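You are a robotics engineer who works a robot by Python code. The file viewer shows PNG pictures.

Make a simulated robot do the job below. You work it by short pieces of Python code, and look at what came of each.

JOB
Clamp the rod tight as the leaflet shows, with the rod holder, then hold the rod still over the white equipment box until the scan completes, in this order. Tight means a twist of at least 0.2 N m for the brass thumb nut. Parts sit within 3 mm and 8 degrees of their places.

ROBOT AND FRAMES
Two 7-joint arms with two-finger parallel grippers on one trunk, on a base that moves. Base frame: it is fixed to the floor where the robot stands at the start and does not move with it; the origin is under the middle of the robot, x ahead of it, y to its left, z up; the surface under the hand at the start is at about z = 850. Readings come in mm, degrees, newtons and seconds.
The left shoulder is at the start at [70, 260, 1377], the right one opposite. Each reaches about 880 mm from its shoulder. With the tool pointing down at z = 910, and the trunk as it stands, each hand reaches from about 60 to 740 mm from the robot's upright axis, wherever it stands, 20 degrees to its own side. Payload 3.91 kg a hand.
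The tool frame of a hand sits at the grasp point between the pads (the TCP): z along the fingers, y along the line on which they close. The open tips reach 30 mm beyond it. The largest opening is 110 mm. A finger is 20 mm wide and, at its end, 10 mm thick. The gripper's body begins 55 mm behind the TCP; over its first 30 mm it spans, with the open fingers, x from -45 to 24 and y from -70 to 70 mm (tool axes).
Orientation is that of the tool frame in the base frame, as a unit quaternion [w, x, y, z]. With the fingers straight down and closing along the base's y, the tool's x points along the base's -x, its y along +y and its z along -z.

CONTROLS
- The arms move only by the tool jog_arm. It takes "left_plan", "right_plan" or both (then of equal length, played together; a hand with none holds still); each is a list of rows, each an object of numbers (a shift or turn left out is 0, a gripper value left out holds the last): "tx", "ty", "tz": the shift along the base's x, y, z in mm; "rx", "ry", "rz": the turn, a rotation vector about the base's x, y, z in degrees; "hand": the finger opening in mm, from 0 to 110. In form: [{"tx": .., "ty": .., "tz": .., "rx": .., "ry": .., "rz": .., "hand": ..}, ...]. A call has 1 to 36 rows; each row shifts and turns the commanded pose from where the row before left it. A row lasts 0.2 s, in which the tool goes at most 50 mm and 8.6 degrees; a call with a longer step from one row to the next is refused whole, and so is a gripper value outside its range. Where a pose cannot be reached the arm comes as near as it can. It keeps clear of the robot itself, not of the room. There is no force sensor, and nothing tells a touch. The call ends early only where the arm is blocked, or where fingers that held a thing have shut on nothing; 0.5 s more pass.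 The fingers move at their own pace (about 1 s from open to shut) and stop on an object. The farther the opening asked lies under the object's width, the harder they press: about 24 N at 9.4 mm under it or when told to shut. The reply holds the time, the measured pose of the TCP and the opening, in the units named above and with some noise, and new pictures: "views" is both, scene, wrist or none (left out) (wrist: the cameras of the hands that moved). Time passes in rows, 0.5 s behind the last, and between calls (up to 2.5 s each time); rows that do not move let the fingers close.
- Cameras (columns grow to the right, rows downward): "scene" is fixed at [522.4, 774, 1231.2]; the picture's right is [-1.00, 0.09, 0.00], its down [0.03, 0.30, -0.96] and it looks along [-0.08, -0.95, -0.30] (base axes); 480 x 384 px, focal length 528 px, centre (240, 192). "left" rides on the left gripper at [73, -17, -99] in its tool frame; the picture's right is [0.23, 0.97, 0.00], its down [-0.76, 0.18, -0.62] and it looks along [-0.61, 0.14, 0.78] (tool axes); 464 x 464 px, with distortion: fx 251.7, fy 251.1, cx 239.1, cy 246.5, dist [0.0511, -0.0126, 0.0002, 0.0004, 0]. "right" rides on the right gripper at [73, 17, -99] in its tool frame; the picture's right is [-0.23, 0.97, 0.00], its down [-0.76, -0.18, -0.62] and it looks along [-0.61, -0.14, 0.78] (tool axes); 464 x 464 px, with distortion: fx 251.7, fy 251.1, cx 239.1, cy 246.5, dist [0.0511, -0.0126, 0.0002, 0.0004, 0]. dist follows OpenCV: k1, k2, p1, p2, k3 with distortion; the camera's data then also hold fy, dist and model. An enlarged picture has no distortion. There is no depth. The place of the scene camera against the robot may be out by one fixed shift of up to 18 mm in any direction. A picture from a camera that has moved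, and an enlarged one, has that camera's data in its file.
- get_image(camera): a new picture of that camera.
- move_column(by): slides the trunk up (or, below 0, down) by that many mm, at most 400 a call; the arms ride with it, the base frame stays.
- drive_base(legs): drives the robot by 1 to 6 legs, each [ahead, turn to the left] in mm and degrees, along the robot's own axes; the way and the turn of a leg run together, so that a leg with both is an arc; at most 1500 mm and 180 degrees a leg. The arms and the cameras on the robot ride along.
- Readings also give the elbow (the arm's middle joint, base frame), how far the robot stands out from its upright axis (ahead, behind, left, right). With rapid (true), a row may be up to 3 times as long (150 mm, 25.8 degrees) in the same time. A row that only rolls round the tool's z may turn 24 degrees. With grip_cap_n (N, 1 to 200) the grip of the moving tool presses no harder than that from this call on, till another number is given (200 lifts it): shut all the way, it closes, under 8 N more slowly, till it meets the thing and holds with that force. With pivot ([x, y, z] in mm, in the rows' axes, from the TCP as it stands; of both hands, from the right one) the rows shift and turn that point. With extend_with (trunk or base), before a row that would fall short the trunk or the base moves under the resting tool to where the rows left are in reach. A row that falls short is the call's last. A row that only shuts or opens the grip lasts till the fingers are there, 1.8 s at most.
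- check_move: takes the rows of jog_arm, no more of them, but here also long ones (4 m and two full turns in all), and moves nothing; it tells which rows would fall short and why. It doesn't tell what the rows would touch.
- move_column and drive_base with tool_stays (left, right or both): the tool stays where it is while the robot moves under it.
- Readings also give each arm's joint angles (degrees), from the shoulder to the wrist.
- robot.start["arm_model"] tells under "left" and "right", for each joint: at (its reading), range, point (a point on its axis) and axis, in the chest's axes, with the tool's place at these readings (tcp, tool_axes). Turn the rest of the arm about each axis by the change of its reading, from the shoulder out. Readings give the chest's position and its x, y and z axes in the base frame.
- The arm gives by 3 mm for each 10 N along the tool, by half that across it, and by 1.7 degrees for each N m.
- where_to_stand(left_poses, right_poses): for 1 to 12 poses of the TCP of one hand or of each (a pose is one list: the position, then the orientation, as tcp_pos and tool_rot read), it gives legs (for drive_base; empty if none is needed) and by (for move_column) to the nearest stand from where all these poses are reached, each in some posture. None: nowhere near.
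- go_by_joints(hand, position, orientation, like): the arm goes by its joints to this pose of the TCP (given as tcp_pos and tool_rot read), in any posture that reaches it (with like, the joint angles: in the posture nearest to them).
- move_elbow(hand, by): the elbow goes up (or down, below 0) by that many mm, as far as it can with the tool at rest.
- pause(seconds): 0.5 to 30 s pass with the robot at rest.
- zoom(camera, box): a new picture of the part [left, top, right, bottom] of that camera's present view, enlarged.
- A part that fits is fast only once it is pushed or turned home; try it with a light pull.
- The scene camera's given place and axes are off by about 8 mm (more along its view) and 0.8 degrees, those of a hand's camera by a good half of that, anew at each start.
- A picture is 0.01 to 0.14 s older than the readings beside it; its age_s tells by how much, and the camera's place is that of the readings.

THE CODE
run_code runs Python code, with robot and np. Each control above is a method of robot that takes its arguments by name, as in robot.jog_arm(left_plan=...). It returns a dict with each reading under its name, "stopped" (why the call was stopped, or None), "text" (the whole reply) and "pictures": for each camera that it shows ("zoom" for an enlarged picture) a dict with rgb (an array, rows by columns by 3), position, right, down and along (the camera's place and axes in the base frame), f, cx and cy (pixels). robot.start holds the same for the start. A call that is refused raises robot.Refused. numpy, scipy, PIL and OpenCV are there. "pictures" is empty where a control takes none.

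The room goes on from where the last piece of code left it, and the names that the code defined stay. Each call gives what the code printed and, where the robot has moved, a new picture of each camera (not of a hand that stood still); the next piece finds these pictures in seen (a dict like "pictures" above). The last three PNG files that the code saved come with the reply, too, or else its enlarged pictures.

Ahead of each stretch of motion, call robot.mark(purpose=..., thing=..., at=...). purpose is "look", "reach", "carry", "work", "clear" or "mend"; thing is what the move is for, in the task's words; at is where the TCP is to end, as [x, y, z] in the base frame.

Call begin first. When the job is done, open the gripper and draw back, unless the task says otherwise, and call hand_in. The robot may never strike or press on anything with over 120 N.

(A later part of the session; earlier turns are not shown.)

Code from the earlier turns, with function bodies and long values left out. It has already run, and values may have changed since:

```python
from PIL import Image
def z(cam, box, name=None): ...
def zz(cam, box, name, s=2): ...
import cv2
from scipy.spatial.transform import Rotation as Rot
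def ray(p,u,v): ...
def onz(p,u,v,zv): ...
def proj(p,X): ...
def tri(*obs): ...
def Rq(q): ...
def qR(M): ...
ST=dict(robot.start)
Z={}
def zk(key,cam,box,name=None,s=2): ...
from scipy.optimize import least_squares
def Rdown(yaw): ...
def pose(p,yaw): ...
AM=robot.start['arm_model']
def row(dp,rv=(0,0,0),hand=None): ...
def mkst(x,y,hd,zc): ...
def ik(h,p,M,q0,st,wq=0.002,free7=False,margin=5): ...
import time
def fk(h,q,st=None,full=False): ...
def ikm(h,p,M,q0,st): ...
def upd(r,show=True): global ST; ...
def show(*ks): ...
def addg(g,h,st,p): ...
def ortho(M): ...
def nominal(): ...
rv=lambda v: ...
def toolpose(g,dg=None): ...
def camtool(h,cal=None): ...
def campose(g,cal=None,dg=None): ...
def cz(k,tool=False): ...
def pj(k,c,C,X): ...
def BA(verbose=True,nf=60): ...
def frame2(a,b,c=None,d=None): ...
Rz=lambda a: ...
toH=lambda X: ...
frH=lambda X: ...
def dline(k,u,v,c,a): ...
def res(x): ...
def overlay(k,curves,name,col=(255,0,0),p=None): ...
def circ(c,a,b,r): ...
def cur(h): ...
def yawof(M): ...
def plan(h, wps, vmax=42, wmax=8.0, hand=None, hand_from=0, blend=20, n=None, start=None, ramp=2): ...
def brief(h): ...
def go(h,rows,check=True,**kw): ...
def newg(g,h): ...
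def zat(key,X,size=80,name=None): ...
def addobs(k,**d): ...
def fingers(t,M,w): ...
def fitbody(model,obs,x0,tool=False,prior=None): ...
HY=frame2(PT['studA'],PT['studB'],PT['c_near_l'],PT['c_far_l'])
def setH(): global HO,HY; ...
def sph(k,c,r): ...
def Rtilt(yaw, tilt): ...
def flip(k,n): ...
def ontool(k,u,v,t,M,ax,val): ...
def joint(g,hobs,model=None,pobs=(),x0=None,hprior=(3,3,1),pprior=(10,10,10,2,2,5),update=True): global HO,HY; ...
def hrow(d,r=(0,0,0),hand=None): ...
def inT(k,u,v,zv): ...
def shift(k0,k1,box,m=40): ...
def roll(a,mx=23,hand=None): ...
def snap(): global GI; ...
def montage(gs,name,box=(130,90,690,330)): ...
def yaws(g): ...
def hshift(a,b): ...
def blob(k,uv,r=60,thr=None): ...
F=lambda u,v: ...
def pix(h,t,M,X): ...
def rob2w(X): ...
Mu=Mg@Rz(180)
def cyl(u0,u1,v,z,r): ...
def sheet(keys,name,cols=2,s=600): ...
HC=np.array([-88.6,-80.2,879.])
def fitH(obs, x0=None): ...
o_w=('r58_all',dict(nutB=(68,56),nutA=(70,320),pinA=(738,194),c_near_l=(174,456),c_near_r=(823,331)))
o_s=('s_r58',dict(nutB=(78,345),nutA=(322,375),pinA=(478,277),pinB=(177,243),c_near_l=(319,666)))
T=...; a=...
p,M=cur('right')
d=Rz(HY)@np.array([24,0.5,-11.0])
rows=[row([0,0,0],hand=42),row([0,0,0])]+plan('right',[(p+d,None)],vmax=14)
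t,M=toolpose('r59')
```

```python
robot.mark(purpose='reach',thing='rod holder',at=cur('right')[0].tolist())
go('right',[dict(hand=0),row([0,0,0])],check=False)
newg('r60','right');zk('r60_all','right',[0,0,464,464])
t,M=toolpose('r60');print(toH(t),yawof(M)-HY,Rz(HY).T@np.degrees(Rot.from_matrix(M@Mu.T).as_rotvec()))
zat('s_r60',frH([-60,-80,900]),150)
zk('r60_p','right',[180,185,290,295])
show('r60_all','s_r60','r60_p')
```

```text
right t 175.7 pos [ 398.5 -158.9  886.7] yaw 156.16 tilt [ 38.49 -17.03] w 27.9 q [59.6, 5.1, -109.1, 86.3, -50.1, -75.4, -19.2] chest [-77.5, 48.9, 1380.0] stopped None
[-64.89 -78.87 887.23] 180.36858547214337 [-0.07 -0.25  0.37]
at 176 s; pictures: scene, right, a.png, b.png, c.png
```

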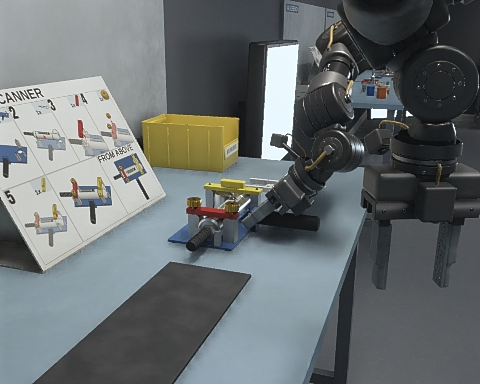

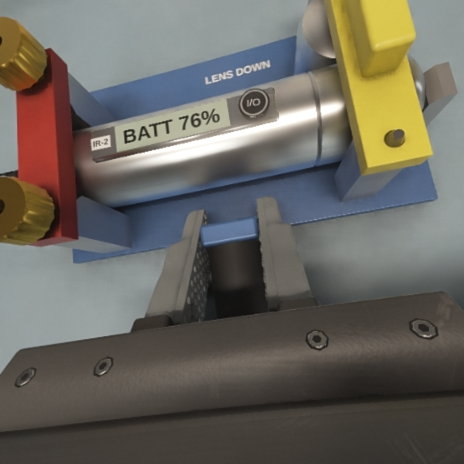

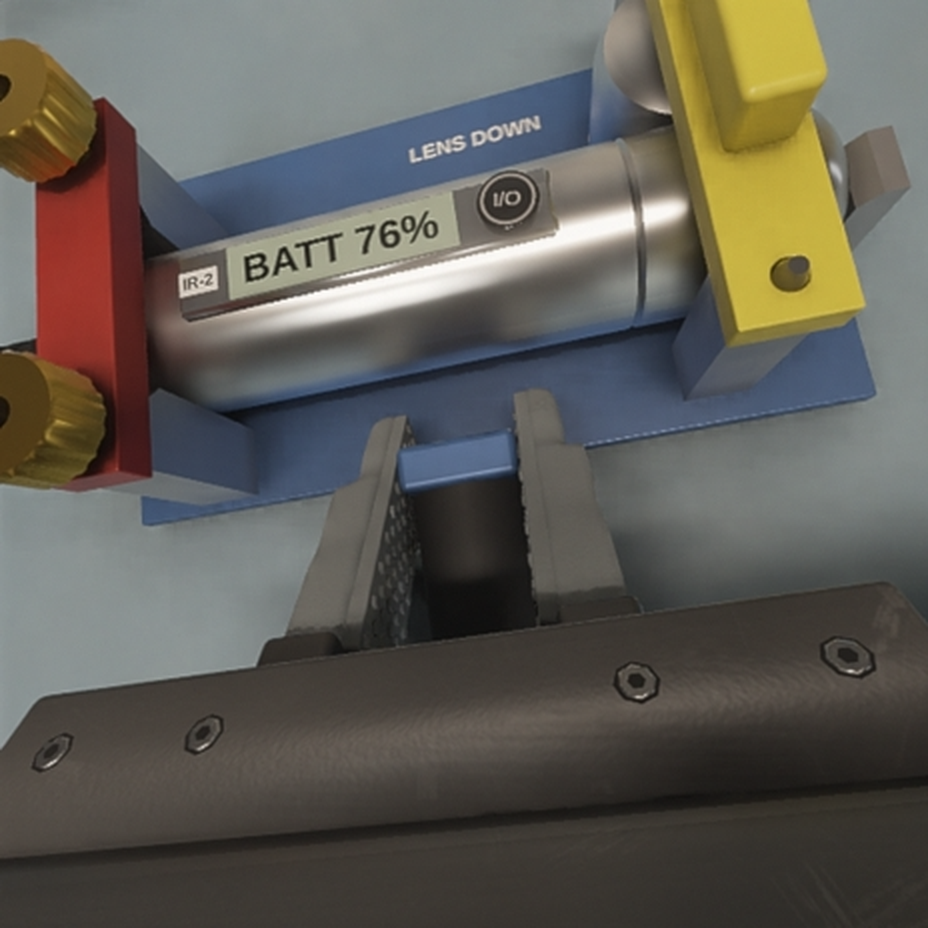

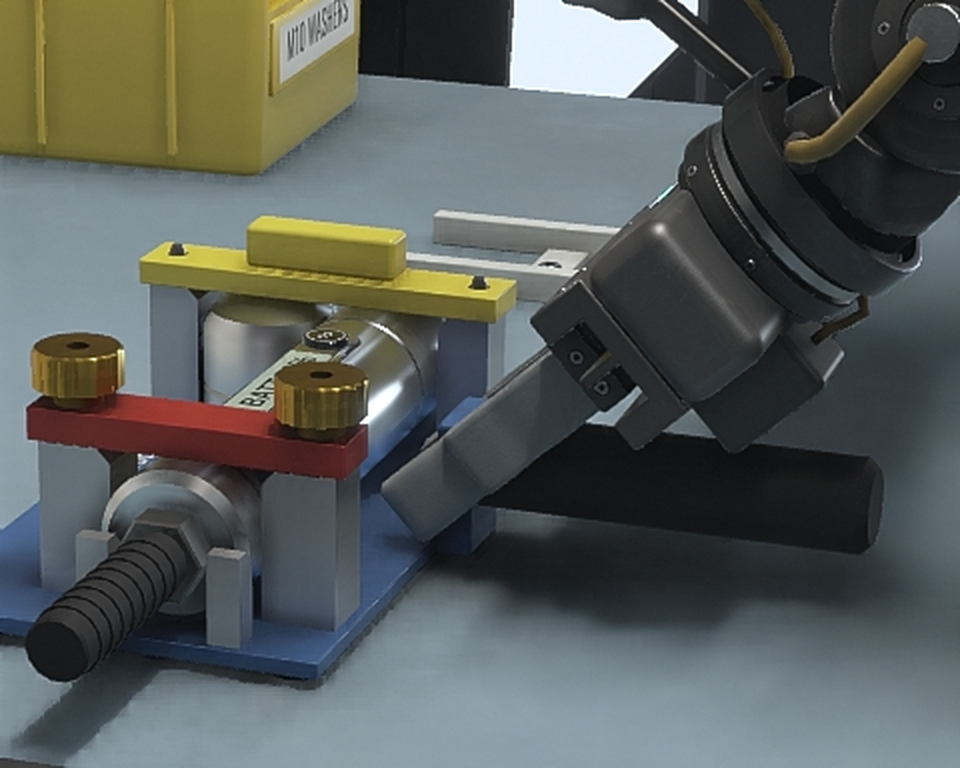

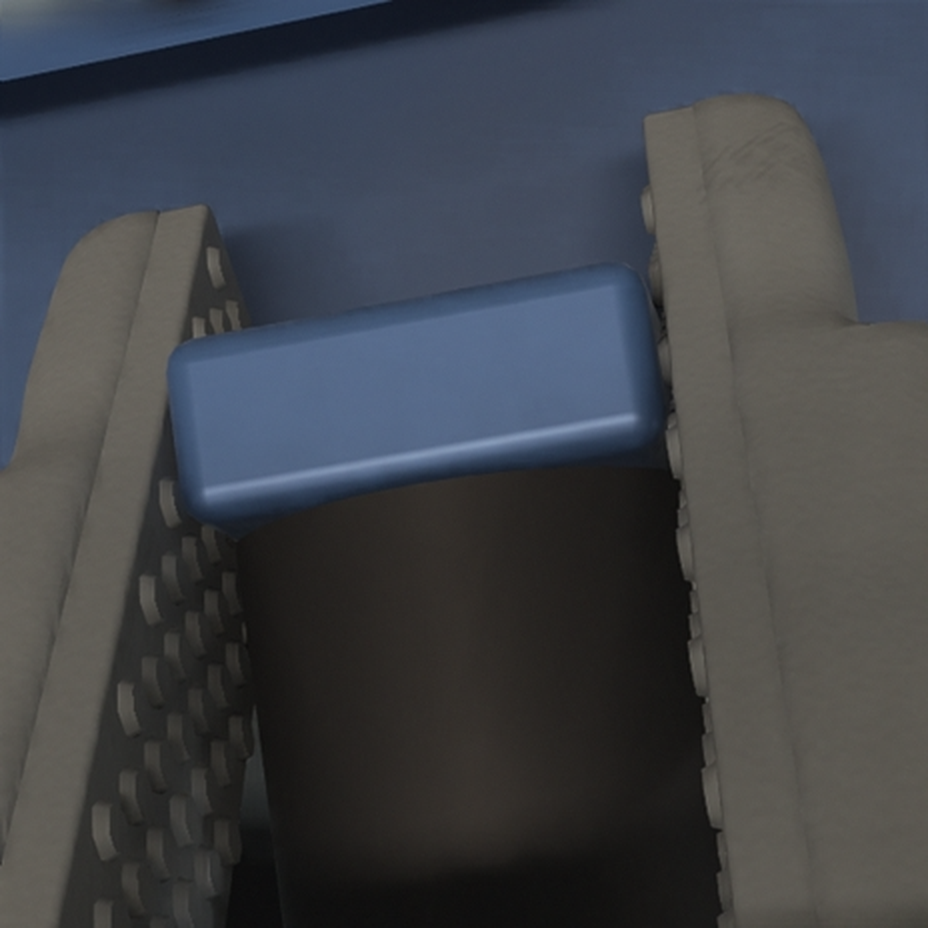

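```python
GRASP=(cur('right')[0].copy(),cur('right')[1].copy(),list(ST['right_joint angles']),list(ST['robot x, y, heading']),list(ST['chest position']))
p,M=cur('right')
robot.mark(purpose='carry',thing='rod holder with the rod',at=(p+[0,0,36]).tolist())
Mn=rv(Rz(HY)@np.array([0,-1.5,0]))@M
rows=plan('right',[(p+[0,0,38],Mn)],vmax=10,ramp=3);print(len(rows))
go('right',rows)
newg('r61','right');zk('r61_all','right',[0,0,464,464])
t,M=toolpose('r61');print(toH(t),yawof(M)-HY,Rz(HY).T@np.degrees(Rot.from_matrix(M@Mn.T).as_rotvec()),ST['chest axes'])
zat('s_r61',frH([-50,-80,910]),160)
zk('r61_p','right',[180,185,290,295])
show('r61_all','s_r61','r61_p')
```

```text
7
right t 178.0 pos [ 398.1 -158.1  924.9] yaw 156.23 tilt [ 39.13 -17.22] w 27.9 q [55.4, 7.9, -95.5, 91.9, -62.1, -82.4, -20.1] chest [-76.0, 46.7, 1381.2] stopped None
[-65.45 -78.66 925.2 ] 180.48817736003195 [0.09 0.55 0.12] [[0.9425, -0.3343, -0.0014], [0.3343, 0.9425, -0.0001], [0.0013, -0.0003, 1.0]]
at 178 s; pictures: scene, right, a.png, b.png, c.png
```

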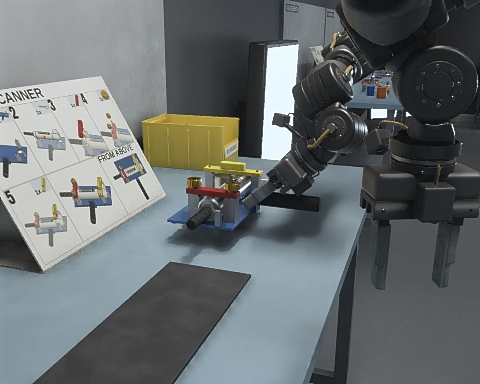

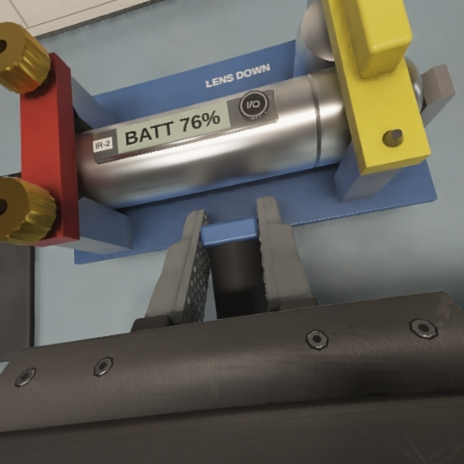

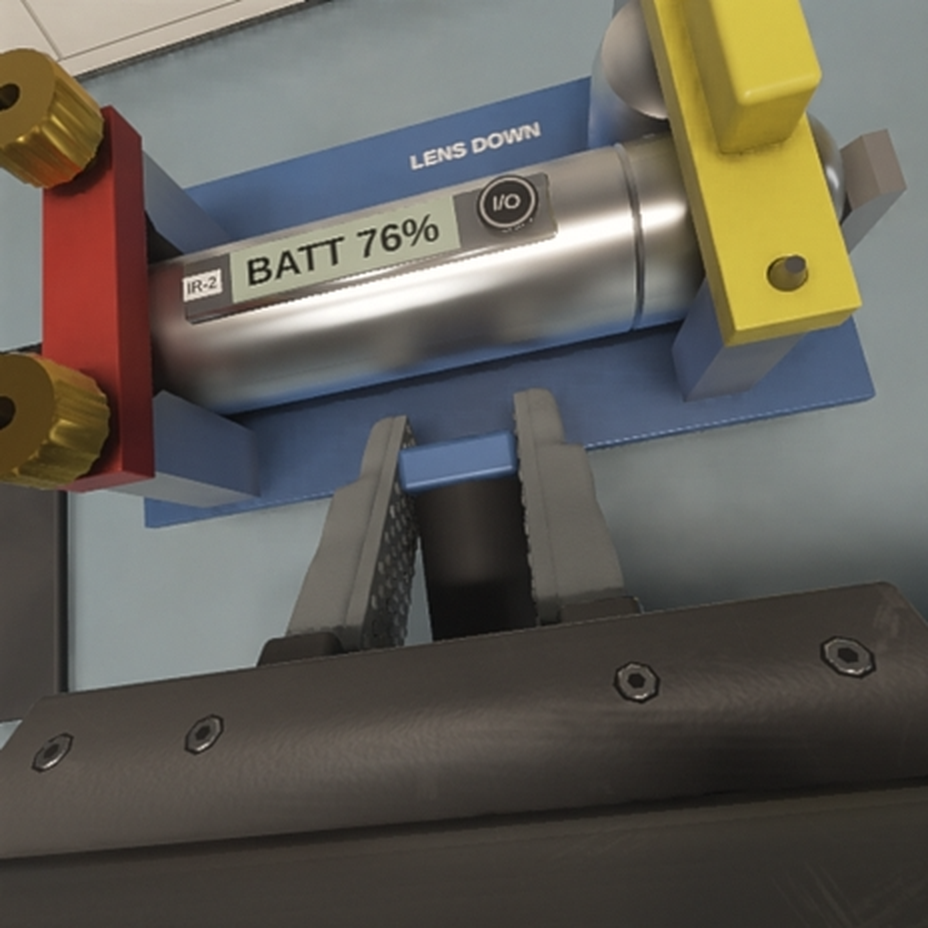

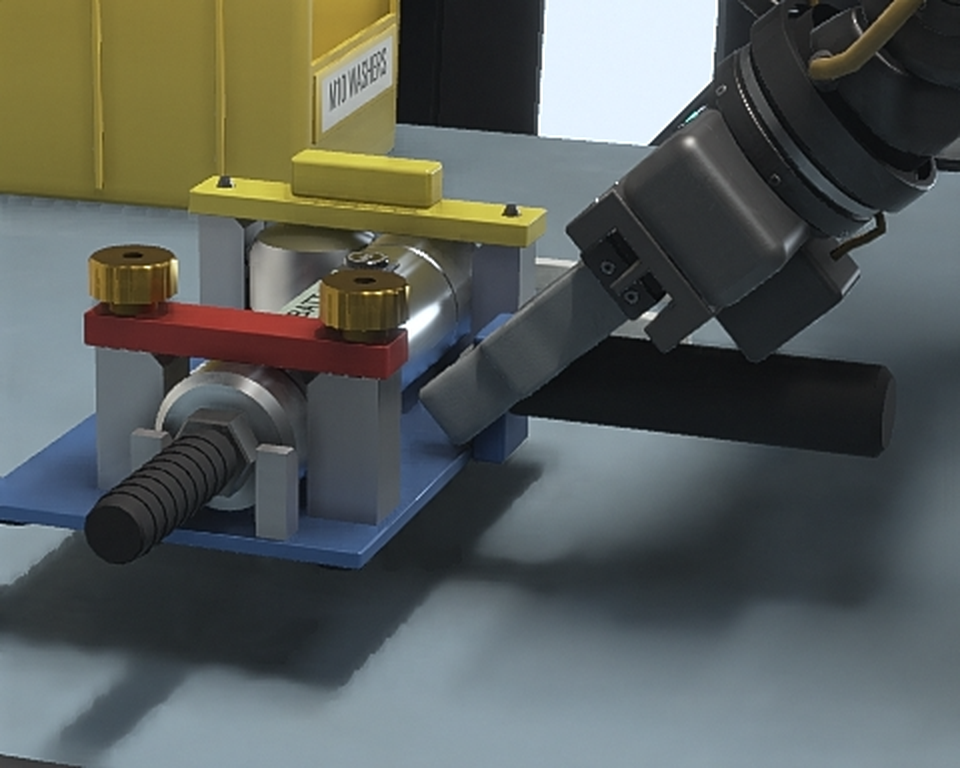

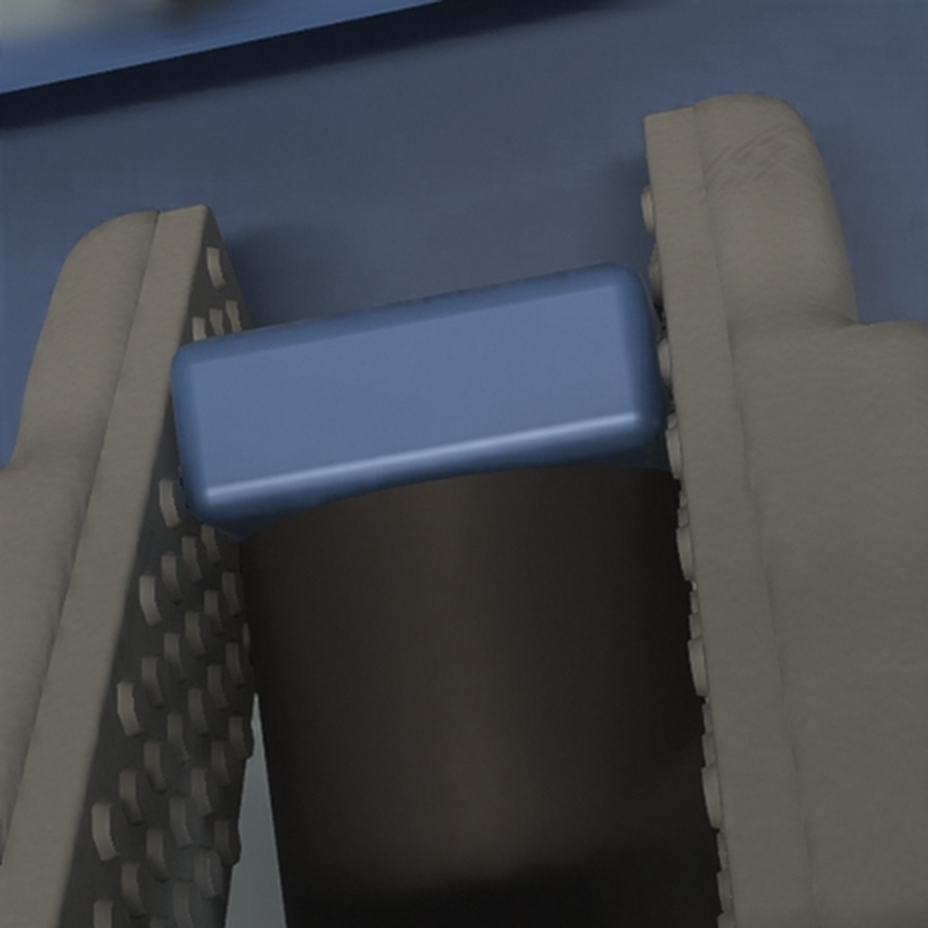

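```python
REFPTS=dict(pinA=(795,266),c_near_l=(146,527),c_near_r=(874,395),btn=(507,203),ir=(202,286),lens=(476,146),post=(457,462),red=(108,112))
def slip(k,ref='r61_all',w=22):
    A=cv2.cvtColor(Z[ref]['rgb'],cv2.COLOR_RGB2GRAY).astype(np.float32);B=cv2.cvtColor(Z[k]['rgb'],cv2.COLOR_RGB2GRAY).astype(np.float32)
    out={}
    for n in('pinA','btn','ir','lens'):
        u,v=REFPTS[n];T_=A[v-w:v+w,u-w:u+w];S_=B[v-w-50:v+w+50,u-w-50:u+w+50]
        m=cv2.matchTemplate(S_,T_,cv2.TM_CCOEFF_NORMED);_,mx,_,(i,j)=cv2.minMaxLoc(m)
        def sub(a,b,c):return 0.5*(a-c)/(a-2*b+c)
        di=sub(*m[j,i-1:i+2]) if 0<i<100 else 0;dj=sub(*m[j-1:j+2,i]) if 0<j<100 else 0
        out[n]=(round(float(i-50+di),1),round(float(j-50+dj),1),round(mx,2))
    print(out)
upd(robot.pause(seconds=4),False);brief('right')
newg('r62','right');zk('r62_all','right',[0,0,464,464])
slip('r60_all');slip('r62_all')
t,M=toolpose('r62');print(toH(t),Rz(HY).T@np.degrees(Rot.from_matrix(M@Mn.T).as_rotvec()),ST['chest axes'])
```

```text
right t 182.0 pos [ 397.8 -158.1  924.6] yaw 156.33 tilt [ 39.15 -17.18] w 27.9 q [55.3, 7.8, -95.3, 91.7, -62.3, -82.6, -20.2] chest [-76.2, 46.7, 1381.2] stopped None
{'pinA': (3.4, 0.2, 0.99), 'btn': (0.4, -3.4, 0.93), 'ir': (-4.1, -3.5, 0.98), 'lens': (-0.5, -6.9, 0.98)}
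{'pinA': (-0.1, 0.1, 1.0), 'btn': (0.0, 0.2, 0.99), 'ir': (0.1, 0.2, 1.0), 'lens': (0.1, 0.2, 0.99)}
[-66.11 -78.72 924.53] [-0.05  0.51  0.1 ] [[0.9425, -0.3343, -0.0013], [0.3343, 0.9425, -0.0001], [0.0013, -0.0004, 1.0]]
at 182 s; pictures: scene, 566_zoom.png
```

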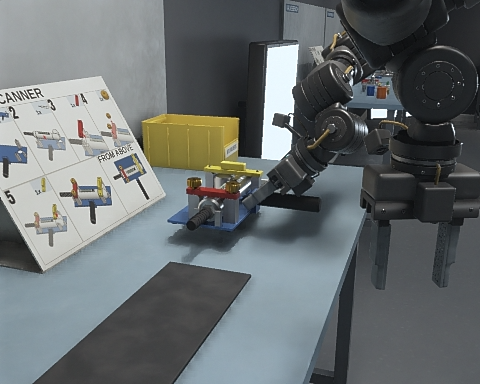

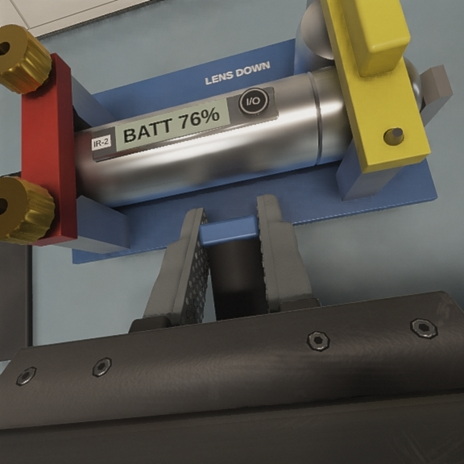

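```python
p,M=cur('right');hd=ST['robot x, y, heading'][2]
def w2rob(X):
    c=ST['chest position'];return Rz(ST['robot x, y, heading'][2]).T@(np.array(X)-[c[0],c[1],0])
print(w2rob(p))
def Mh(yawrel,tilt=48.5): return Rtilt(ST['robot x, y, heading'][2]+yawrel,tilt)@Rz(180)
def chk(wps,h='right',vmax=48):
    rows=plan(h,wps,vmax=vmax,ramp=0)
    return robot.check_move(**{h+'_plan':rows}),rows
for x,y,zt,yw in [(540,-75,1750,38),(540,-75,1790,38),(560,-150,1750,20),(600,-200,1750,0),(600,-75,1750,38)]:
    c,rows=chk([(rob2w([520,-60,1100]),Mh(yw*.5)),(rob2w([x,y,1400]),Mh(yw)),(rob2w([x,y,zt]),Mh(yw))])
    print((x,y,zt,yw),len(rows),c['text'][:900]);print()
```

```text
[515.18 -34.83 924.6 ]
(540, -75, 1750, 38) 18 every row is in reach

(540, -75, 1790, 38) 19 every row is in reach

(560, -150, 1750, 20) 18 every row is in reach

(600, -200, 1750, 0) 19 every row is in reach

(600, -75, 1750, 38) 18 every row is in reach
at 182 s; pictures: scene
```

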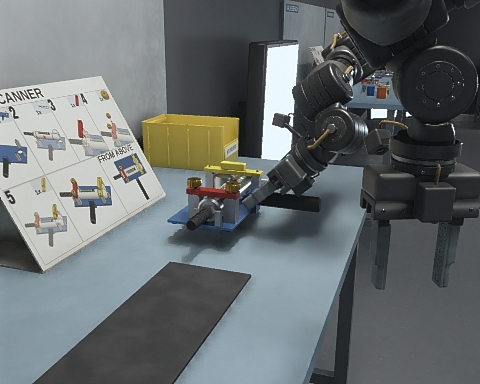

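```python
for x,y,yw in [(540,-75,38),(600,-75,38),(660,-75,30),(540,-200,0),(600,-200,0),(660,-200,0),(720,-200,0),(600,-150,15)]:
    rows=plan('right',[(rob2w([520,-60,1100]),Mh(yw*.5)),(rob2w([x,y,1400]),Mh(yw)),(rob2w([x,y,1700]),Mh(yw))],vmax=49,ramp=0)
    n=len(rows);rows+=[row([0,0,15])]*(36-n)
    c=robot.check_move(right_plan=rows)
    print((x,y,yw),n,c['text'][:420]);print()
print(c.keys())
```

```text
(540, -75, 38) 16 right hand would fall short: row 25, 26, 27, 28, 29, 30, 31, 32, 33, 34, 35, 36 (row 25: joint 3 at its end (1 is at the shoulder); short by 10.0 mm and 0.0 degrees; no clear posture reaches the last pose from here; with extend_with the robot looks for a place from which the rows are in reach)

(600, -75, 38) 17 right hand would fall short: row 23, 24, 25, 26, 27, 28, 29, 30, 31, 32, 33, 34, 35, 36 (row 23: joint 3 at its end (1 is at the shoulder); short by 8.0 mm and 0.0 degrees; no clear posture reaches the last pose from here; with extend_with the robot looks for a place from which the rows are in reach)

(660, -75, 30) 17 right hand would fall short: row 19, 20, 21, 22, 23, 24, 25, 26, 27, 28, 29, 30, 31, 32, 33, 34, 35, 36 (row 19: joint 3 at its end (1 is at the shoulder); short by 4.0 mm and 0.0 degrees; no clear posture reaches the last pose from here; with extend_with the robot looks for a place from which the rows are in reach)

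(540, -200, 0) 17 right hand would fall short: row 23, 24, 25, 26, 27, 28, 29, 30, 31, 32, 33, 34, 35, 36 (row 23: joint 3 at its end (1 is at the shoulder); short by 12.0 mm and 0.0 degrees; no clear posture reaches the last pose from here; with extend_with the robot looks for a place from which the rows are in reach)

(600, -200, 0) 17 right hand would fall short: row 21, 22, 23, 24, 25, 26, 27, 28, 29, 30, 31, 32, 33, 34, 35, 36 (row 21: joint 3 at its end (1 is at the shoulder); short by 13.0 mm and 0.0 degrees; no clear posture reaches the last pose from here; with extend_with the robot looks for a place from which the rows are in reach)

(660, -200, 0) 18 right hand would fall short: row 19, 20, 21, 22, 23, 24, 25, 26, 27, 28, 29, 30, 31, 32, 33, 34, 35, 36 (row 19: joint 3 at its end (1 is at the shoulder); short by 8.0 mm and 0.0 degrees; no clear posture reaches the last pose from here; with extend_with the robot looks for a place from which the rows are in reach)

(720, -200, 0) 18 right hand would fall short: row 20, 21, 22, 23, 24, 25, 26, 27, 28, 29, 30, 31, 32, 33, 34, 35, 36 (row 20: joint 7 at its end (1 is at the shoulder); short by 14.0 mm and 0.0 degrees; no clear posture reaches the last pose from here; with extend_with the robot looks for a place from which the rows are in reach)

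(600, -150, 15) 17 right hand would fall short: row 22, 23, 24, 25, 26, 27, 28, 29, 30, 31, 32, 33, 34, 35, 36 (row 22: joint 3 at its end (1 is at the shoulder); short by 12.0 mm and 0.0 degrees; no clear posture reaches the last pose from here; with extend_with the robot looks for a place from which the rows are in reach)

dict_keys(['stopped', 'text', 'right hand would fall short', 'pictures'])
at 182 s; pictures: scene
```

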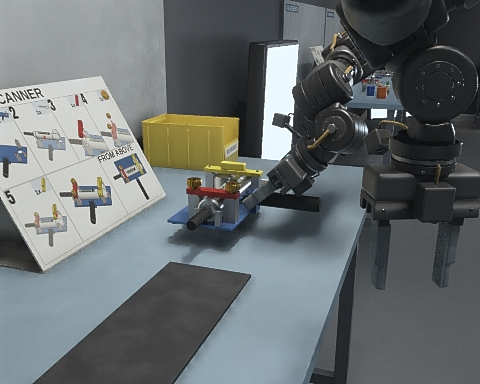

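```python
tg=rob2w([510,-55,1070])
robot.mark(purpose='carry',thing='rod in the rod holder',at=tg.tolist())
p,M=cur('right')
rows=plan('right',[(tg,Rz(16)@M)],vmax=26,wmax=4,ramp=3);print(len(rows))
go('right',rows)
newg('r63','right');zk('r63_all','right',[0,0,464,464],'a.png');slip('r63_all')
print(ST['stands out'],ST['right_elbow'])
def simlegs(legs,s=None):
    x,y,h=s or ST['robot x, y, heading'];out=[]
    for d,a in legs:
        for i in range(100):
            h+=a/200;x+=d/100*np.cos(np.radians(h));y+=d/100*np.sin(np.radians(h));h+=a/200
        out.append((round(x),round(y),round(h,1)))
    return out
BF=np.array([-2625.5,90.5]);BN=np.array([np.cos(np.radians(-20.8)),np.sin(np.radians(-20.8))]);BT=np.array([-BN[1],BN[0]])
for x,y,h in simlegs([[0,-139],[1000,0],[650,-42.3]]):
    print(x,y,h,(np.array([x,y])-BF)@BN,(np.array([x,y])-BF)@BT)
```

```text
9
right t 185.3 pos [ 385.8 -178.5 1072.1] yaw 172.15 tilt [42.37 -5.93] w 27.9 q [19.8, -0.3, -23.0, 120.1, -68.5, -93.1, -99.4] chest [-76.2, 46.9, 1380.7] stopped None
{'pinA': (-11.6, 9.5, 0.97), 'btn': (2.2, 15.5, 0.72), 'ir': (15.5, 11.2, 0.94), 'lens': (4.4, 23.3, 0.96)}
[545.0, 284.0, 612.0, 323.0] [54.4, -260.1, 1032.3]
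-83 50 -158.5 2391.1761142143964 864.9990120286499
-1014 -316 -158.5 1650.822557731085 192.24823246573297
-1649 -320 -200.8 1058.6286810692484 -36.983991369018106
at 185 s; pictures: scene, right, a.png
```

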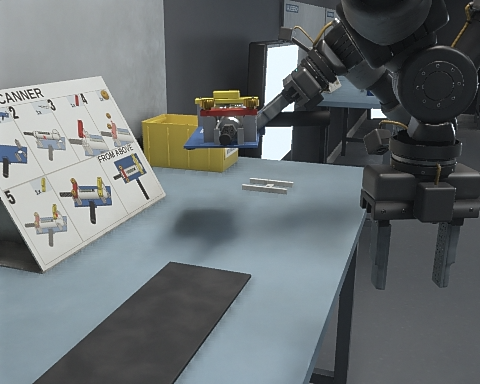

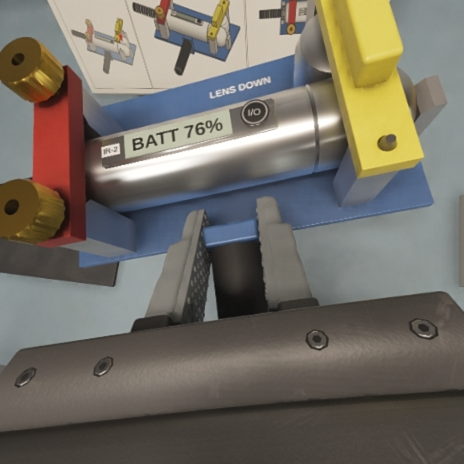

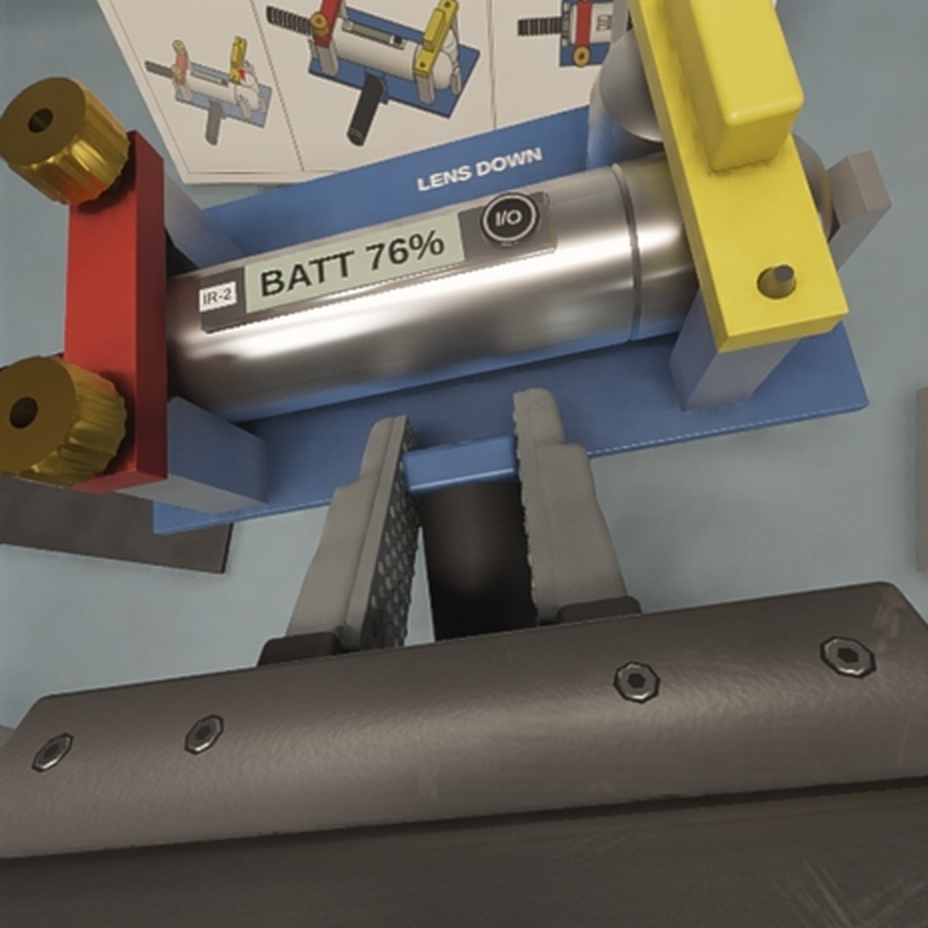

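```python
OBS_={'r60':dict(pinA=(798.4,266.2),c_near_l=(143,524),c_near_r=(876,394),nutA=(-2,410),nutB=(-1,87)),
'r61':dict(pinA=(795,266),c_near_l=(146,525),c_near_r=(874,395),nutA=(3,410),nutB=(6,97)),
'r63':dict(pinA=(783.4,275.5),c_near_l=(154,532),c_near_r=(868,404),nutA=(24,411),nutB=(41,120))}
def inhand(g,ob):
    T,R,a=fitH([(g+'_all',ob)],np.r_[toolpose(g)[0],0,0,0]);t,M=toolpose(g)
    print(g,'tcp in holder',R.T@(t-T)+HC,'box corner',R.T@(t+M@np.array([-45,0,-70.])-T)+HC,'rot',np.degrees(Rot.from_matrix((R.T@M)@(Rz(HY).T@Mu).T).as_rotvec()),'holder tilt',np.degrees(R[2,:2]))
    return T,R
for g in OBS_: inhand(g,OBS_[g])
zat('s_r63',cur('right')[0]+[-30,0,0],100);Image.fromarray(np.clip(Z['s_r63']['rgb'].astype(float)*1.8,0,255).astype(np.uint8)).save('a.png')
zat('s_r63b',cur('right')[0]+[-70,10,5],40);Image.fromarray(np.clip(Z['s_r63b']['rgb'].astype(float)*2.5,0,255).astype(np.uint8)).save('b.png')
```

```text
res [ 0.4 -0.9 -1.  -1.6 -0.4  0.3 -0.3  1.6  0.9  0.1]
r60 tcp in holder [-61.9  -79.95 888.14] box corner [-143.8   -80.55  902.87] rot [-0.3  -0.07  0.47] holder tilt [0.18 0.23]
res [-0.8 -0.7 -1.2 -0.5  0.4 -0.1 -0.3  2.5  1.7 -1.5]
r61 tcp in holder [-61.96 -80.18 888.77] box corner [-144.02  -80.64  902.57] rot [-0.04 -0.72  0.33] holder tilt [0.49 0.1 ]
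res [-0.1 -1.1 -0.9 -0.7  0.   0.9  0.5  1.1  0.2 -0.2]
r63 tcp in holder [-61.77 -80.11 891.69] box corner [-144.39  -80.42  901.64] rot [-0.13 -3.4   0.23] holder tilt [-2.02 -0.05]
at 185 s; pictures: a.png, b.png
```

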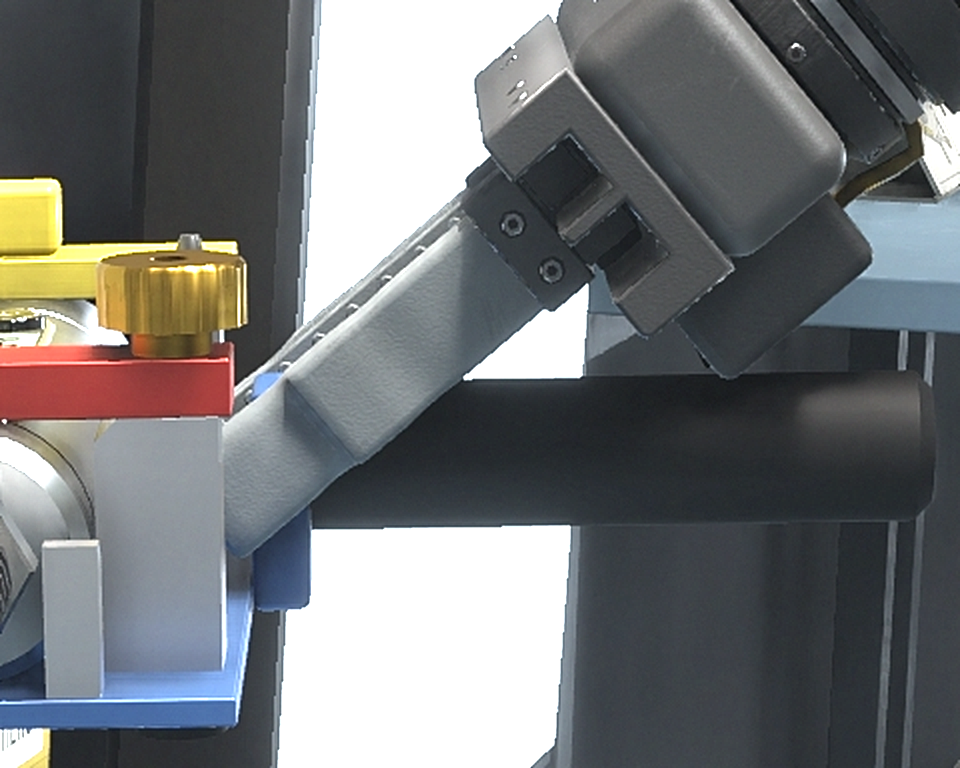

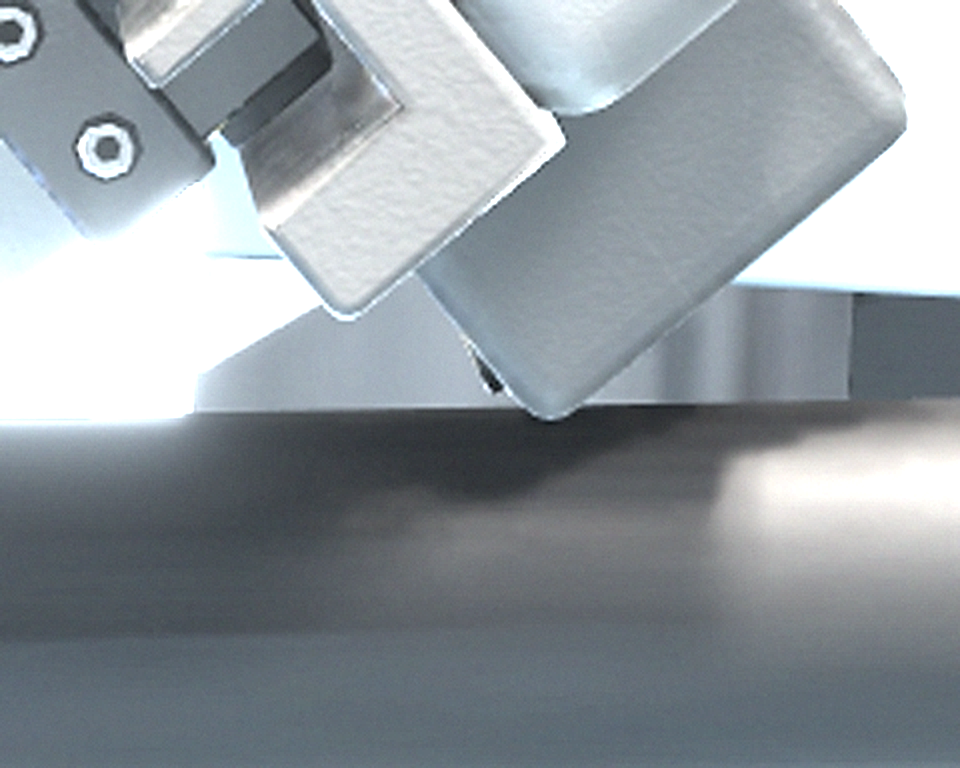

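```python
def simik(h,rows,q0=None,st=None,start=None,every=3):
    st=st or ST;q=np.array(q0 if q0 is not None else st[h+'_joint angles'],float);p,M=start or cur(h)
    rg=np.array(AM[h]['range'],float)
    for i,r in enumerate(rows):
        p=p+[r['tx'],r['ty'],r['tz']];M=rv([r['rx'],r['ry'],r['rz']])@M;qp=q.copy()
        def res(q):
            a,b=fk(h,q,st)
            return np.r_[a-p,np.degrees(Rot.from_matrix(b@M.T).as_rotvec())*3,0.05*(q-qp),0.6*np.exp((rg[:,0]-q)/12),0.6*np.exp((q-rg[:,1])/12)]
        s=least_squares(res,q,max_nfev=25);q=s.x
        if i%every==every-1 or i==len(rows)-1:print(i,p.round(),q.round(),round(np.linalg.norm(s.fun[:6]),1))
    return q,p,M
p,M=cur('right')
rows=plan('right',[(rob2w([545,-30,1190]),Mh(22,93))],vmax=12,wmax=2.4,ramp=4);print(len(rows))
q1,p1,M1=simik('right',rows)
print(robot.check_move(right_plan=rows)['text'])
rows2=plan('right',[(rob2w([560,-60,1650]),Mh(35,90)),(rob2w([540,-75,1770]),Mh(38,52))],vmax=30,wmax=4,start=(p1,M1))
simik('right',rows2,q1,start=(p1,M1));
```

```text
24
2 [ 388. -178. 1079.] [ 23.   4. -28. 121. -68. -91. -93.] 0.0
5 [ 394. -175. 1096.] [ 36.  14. -46. 122. -71. -87. -69.] 0.1
8 [ 400. -173. 1113.] [ 57.  20. -74. 123. -74. -86. -37.] 0.2
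11 [ 407. -171. 1131.] [ 73.  17. -94. 123. -76. -89. -15.] 0.1
14 [ 413. -169. 1149.] [  81.   14. -105.  123.  -76.  -95.   -3.] 0.0
17 [ 419. -166. 1166.] [  86.   11. -113.  122.  -74. -100.    3.] 0.0
20 [ 425. -164. 1183.] [  89.    8. -119.  120.  -72. -106.    7.] 0.0
23 [ 428. -163. 1190.] [  91.    7. -122.  120.  -70. -108.    8.] 0.0
right hand would fall short: row 21, 22 (row 21: the arm would meet the robot's body; short by 5.0 mm and 2.0 degrees; another posture of the arm reaches the last pose; with extend_with the robot looks for a place from which the rows are in reach)
2 [ 428. -168. 1250.] [  99.   10. -118.  126.  -69. -101.    6.] 0.0
5 [ 429. -174. 1339.] [ 115.   11. -117.  132.  -73.  -87.   15.] 0.1
8 [ 430. -181. 1428.] [ 142.  -34. -167.  132. -102.  -86.  118.] 3.3
11 [ 430. -187. 1518.] [ 147.  -34. -182.  126. -117. -103.  149.] 12.2
14 [ 431. -193. 1607.] [ 153.  -29. -188.  113. -125. -122.  164.] 20.6
17 [ 428. -198. 1670.] [ 157.  -24. -192.   96. -129. -147.  179.] 26.1
20 [ 420. -200. 1707.] [ 159.  -23. -194.   86. -129. -160.  188.] 41.9
23 [ 413. -202. 1745.] [ 161.  -23. -196.   81. -127. -164.  193.] 75.1
26 [ 408. -204. 1770.] [ 161.  -22. -197.   78. -125. -166.  197.] 100.3
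at 185 s; pictures: scene
```

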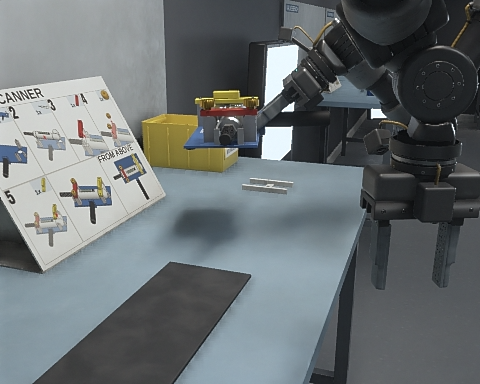

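```python
rng=np.random.default_rng(0);rg=np.array(AM['right']['range'],float)
def sols(h,p,M,st=None,n=14):
    st=st or ST;out=[];rg=np.array(AM[h]['range'],float)
    for i in range(n):
        q0=rg[:,0]+rng.random(7)*(rg[:,1]-rg[:,0])
        q,e,m=ikm(h,p,M,q0,st);q[6]=(q[6]+180)%360-180
        if e<3 and m>-1 and not any(np.abs(q-o[0]).max()<12 for o in out):out.append((q,m))
    return out
t0=time.time()
for X,yw,tl in [([540,-75,1750],38,52),([560,-200,1750],0,52),([700,-150,1200],10,93),([720,-200,1400],0,93),([700,-200,1650],0,93),([660,-100,1700],25,75),([660,-150,1080],10,93)]:
    print(X,yw,tl)
    for q,m in sols('right',rob2w(X),Mh(yw,tl)):print('   ',q.round(),round(m))
print(time.time()-t0)
```

```text
[540, -75, 1750] 38 52
    [154.   8. -97.  45. -79.  38. -71.] 5
    [ 157.   10. -108.   53.  -67.   45.  -61.] 13
[560, -200, 1750] 0 52
    [ 165.    7. -129.   56.  -72.   39.  -43.] 5
[700, -150, 1200] 10 93
    [ 23. -19.  10. 101. -15. -32. 167.] 4
    [  82.   27. -127.   96.   62.  -55. -114.] 20
    [  89.   23. -140.   96.   66.  -60. -106.] 7
[720, -200, 1400] 0 93
    [  65.   31.  -57.  106.   20.  -65. -136.] 38
    [ 45.  -9.  -6. 106.  19. -57. 161.] 14
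    [-64. 147.  57. 106.  -8. -67. -55.] 0
    [ 92.  39. -92. 106.   7. -67. -95.] 38
    [  73.   35.  -69.  106.   17.  -66. -122.] 38
[700, -200, 1650] 0 93
    [ 84. -15.  -4.  90.  60. -72. 123.] 8
    [  80.    5.  -13.   94.  -10.  -81. -157.] 28
    [ 147.   23. -126.   92.  -39.  -34.  -26.] 21
    [113.  29. -65.  89. -61. -54. -59.] 23
[660, -100, 1700] 25 75
    [ 101.  -15.   -3.   73.   60. -104.  125.] 8
    [140.  22. -95.  75. -52.  -1. -50.] 30
[660, -150, 1080] 10 93
    [  15.   10.  -29.   94.   17.  -14. -169.] 33
    [  36.   26.  -74.   91.   49.  -24. -146.] 35
    [  63.   24. -123.   87.   74.  -44. -125.] 10
4.1228392124176025
at 185 s; pictures: none, as the robot has not moved
```

```python
qa=np.array(ST['right_joint angles']);qb=np.array([157,10,-108,53,-67,45,-61.])
hd=ST['robot x, y, heading'][2]
def att(M):
    Rr=Rz(hd).T@M@(Rtilt(0,50.4)@Rz(180)).T
    return Rot.from_matrix(Rr).as_euler('ZYX',degrees=True)*[1,-1,1]
N=12
want=np.array([15,30,42,45,45,45,45,42,35,25,13])
def res(x):
    Q=np.vstack([qa,x.reshape(-1,7),qb]);o=[np.diff(Q,axis=0).ravel()*0.25,np.diff(Q,2,axis=0).ravel()*0.4]
    for q,w in zip(Q[1:-1],want):
        a,b=fk('right',q);e=att(b);o.append([e[2],(e[1]-w)*.6,(e[0]-30)*.15]);o.append(3*np.exp((rg[:,0]-q)/15));o.append(3*np.exp((q-rg[:,1])/15))
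    return np.concatenate(o)
x0=np.array([qa+(qb-qa)*i/N for i in range(1,N)]).ravel()
s=least_squares(res,x0,max_nfev=25);QP=np.vstack([qa,s.x.reshape(-1,7),qb])
for q in QP:
    a,b,P=fk('right',q,full=True);print(q.round(),w2rob(a).round(),att(b).round(),w2rob(P[3]).round())
wps=[(fk('right',q)[0],Mh(att(fk('right',q)[1])[0],50.4+att(fk('right',q)[1])[1])) for q in QP[1:]]
c,rows=chk(wps);print(len(rows),c['text'])
```

```text
[ 20.  -0. -23. 120. -68. -93. -99.] [ 510.  -58. 1072.] [12. -2. -0.] [ 224. -246. 1034.]
[ 39.   3. -27. 118. -65. -83. -97.] [ 585.  -28. 1215.] [19. 15.  0.] [ 331. -264. 1106.]
[ 58.   6. -31. 115. -60. -73. -94.] [ 618.   -8. 1365.] [24. 30.  0.] [ 404. -283. 1203.]
[ 74.   9. -34. 110. -56. -64. -89.] [ 625.   -0. 1496.] [29. 40. -0.] [ 439. -302. 1304.]
[ 88.  13. -39. 103. -53. -55. -84.] [ 631.   -2. 1585.] [31. 45. -0.] [ 444. -323. 1390.]
[ 99.  16. -45.  94. -51. -45. -79.] [ 643.  -14. 1647.] [32. 45. -0.] [ 431. -343. 1460.]
[110.  19. -52.  86. -50. -36. -75.] [ 649.  -34. 1704.] [32. 45. -0.] [ 408. -359. 1523.]
[120.  21. -59.  78. -50. -25. -71.] [ 646.  -59. 1756.] [32. 45.  0.] [ 376. -371. 1576.]
[129.  22. -68.  71. -51. -14. -67.] [ 640.  -80. 1789.] [32. 41.  0.] [ 342. -375. 1618.]
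[137.  22. -77.  64. -54.  -1. -64.] [ 632.  -94. 1796.] [33. 35.  0.] [ 312. -370. 1651.]
[144.  19. -87.  59. -58.  14. -62.] [ 617.  -97. 1783.] [35. 25. -0.] [ 286. -355. 1678.]
[150.  15. -98.  55. -62.  29. -61.] [ 588.  -91. 1763.] [36. 13. -0.] [ 259. -330. 1703.]
[ 157.   10. -108.   53.  -67.   45.  -61.] [ 544.  -81. 1749.] [37.  2.  0.] [ 227. -296. 1725.]
21 every row is in reach
at 185 s; pictures: scene
```

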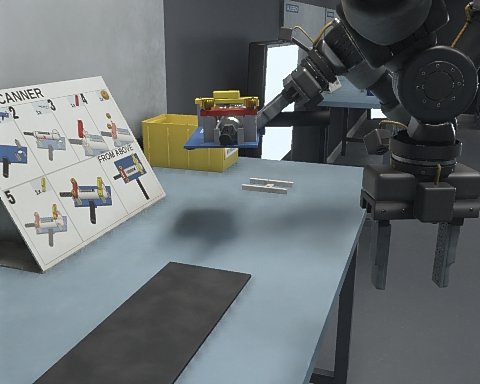

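```python
pc,Mc=rob2w([640,-15,1250]),Mh(26,50.4+38)
def iknear(p,M,q0):
    def res(q):
        a,b=fk('right',q);return np.r_[a-p,np.degrees(Rot.from_matrix(b@M.T).as_rotvec())*3,0.02*(q-q0),0.3*np.exp((rg[:,0]-q)/12),0.3*np.exp((q-rg[:,1])/12)]
    return least_squares(res,q0).x
qc=iknear(pc,Mc,QP[2]);print(qc.round())
def jpath(Q,n,ramp=4):
    # rows that follow a joint-space polyline, roll removed, eased ends
    from scipy.interpolate import CubicSpline
    Q=np.array(Q);sp=CubicSpline(np.linspace(0,1,len(Q)),Q,bc_type='natural')
    k=np.arange(n);w=np.minimum(1,np.minimum(k+1,n-k)/(ramp+1));ts=np.r_[0,np.cumsum(w)/w.sum()]
    PS=[]
    for t_ in ts:
        a,b=fk('right',sp(t_));e=att(b);PS.append((a,Mh(e[0],50.4+e[1])))
    return [row(b[0]-a[0],np.degrees(Rot.from_matrix(b[1]@a[1].T).as_rotvec())) for a,b in zip(PS[:-1],PS[1:])]
rows=jpath([qa,qc],26,ramp=8)
simik('right',rows);print(robot.check_move(right_plan=rows)['text'])
c,_=chk([(pc,Mc)]+wps[2:]);print(c['text'])
```

```text
[  36.   10.  -43.  110.    9.  -47. -155.]
2 [ 391. -174. 1076.] [  21.   -0.  -23.  120.  -67.  -92. -101.] 0.0
5 [ 405. -163. 1086.] [  23.   -0.  -25.  118.  -66.  -90. -102.] 0.0
8 [ 427. -149. 1106.] [ 31.   5. -34. 116. -63. -84. -97.] 0.1
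11 [ 453. -141. 1134.] [ 46.  16. -56. 115. -41. -75. -94.] 0.1
14 [ 478. -142. 1166.] [  57.   22.  -74.  114.  -12.  -68. -104.] 0.1
17 [ 500. -153. 1201.] [  62.   23.  -83.  112.   11.  -62. -117.] 0.0
20 [ 515. -167. 1230.] [  64.   24.  -85.  111.   24.  -56. -125.] 0.0
23 [ 521. -178. 1246.] [  64.   25.  -85.  110.   29.  -52. -129.] 0.0
25 [ 522. -181. 1250.] [  64.   25.  -85.  109.   30.  -51. -129.] 0.0
every row is in reach
every row is in reach
at 185 s; pictures: scene
```

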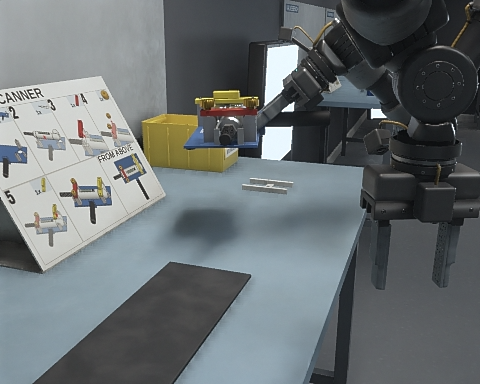

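```python
from scipy.interpolate import CubicSpline
SP=CubicSpline(np.arange(len(QP)),QP,bc_type='natural')
rows=jpath(SP(np.linspace(0,2.5,8)),30,ramp=10)
simik('right',rows,every=4)
tg=fk('right',SP(2.5))[0]
robot.mark(purpose='carry',thing='rod in the rod holder',at=tg.tolist())
go('right',rows)
newg('r64','right');zk('r64_all','right',[0,0,464,464],'a.png');slip('r64_all')
print(ST['stands out'],ST['right_elbow'],att(cur('right')[1]))
```

```text
3 [ 397. -178. 1087.] [  22.    1.  -24.  120.  -67.  -92. -100.] 0.0
7 [ 424. -178. 1128.] [  28.    1.  -26.  119.  -65.  -89. -100.] 0.0
11 [ 459. -176. 1196.] [ 37.   3. -27. 118. -64. -84. -99.] 0.0
15 [ 485. -172. 1272.] [  46.    3.  -28.  117.  -61.  -79. -100.] 0.0
19 [ 502. -168. 1347.] [  53.    3.  -27.  115.  -59.  -75. -101.] 0.0
23 [ 509. -166. 1403.] [  58.    2.  -25.  114.  -59.  -72. -102.] 0.0
27 [ 511. -164. 1431.] [  61.    1.  -24.  113.  -59.  -71. -102.] 0.0
29 [ 511. -164. 1435.] [  62.    1.  -23.  113.  -59.  -71. -102.] 0.0
right t 192.7 pos [ 511.2 -162.2 1433.3] yaw -172.78 tilt [56.73  7.18] w 27.9 q [63.5, 4.3, -27.9, 113.0, -56.9, -69.7, -98.2] chest [-76.0, 46.9, 1380.8] stopped None
{'pinA': (-15.0, 12.0, 0.95), 'btn': (3.2, 23.4, 0.65), 'ir': (4.6, 34.6, 0.53), 'lens': (5.1, 30.3, 0.94)}
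[663.0, 284.0, 612.0, 343.0] [225.6, -349.0, 1235.3] [26.85 35.94 -0.22]
at 193 s; pictures: scene, right, a.png
```

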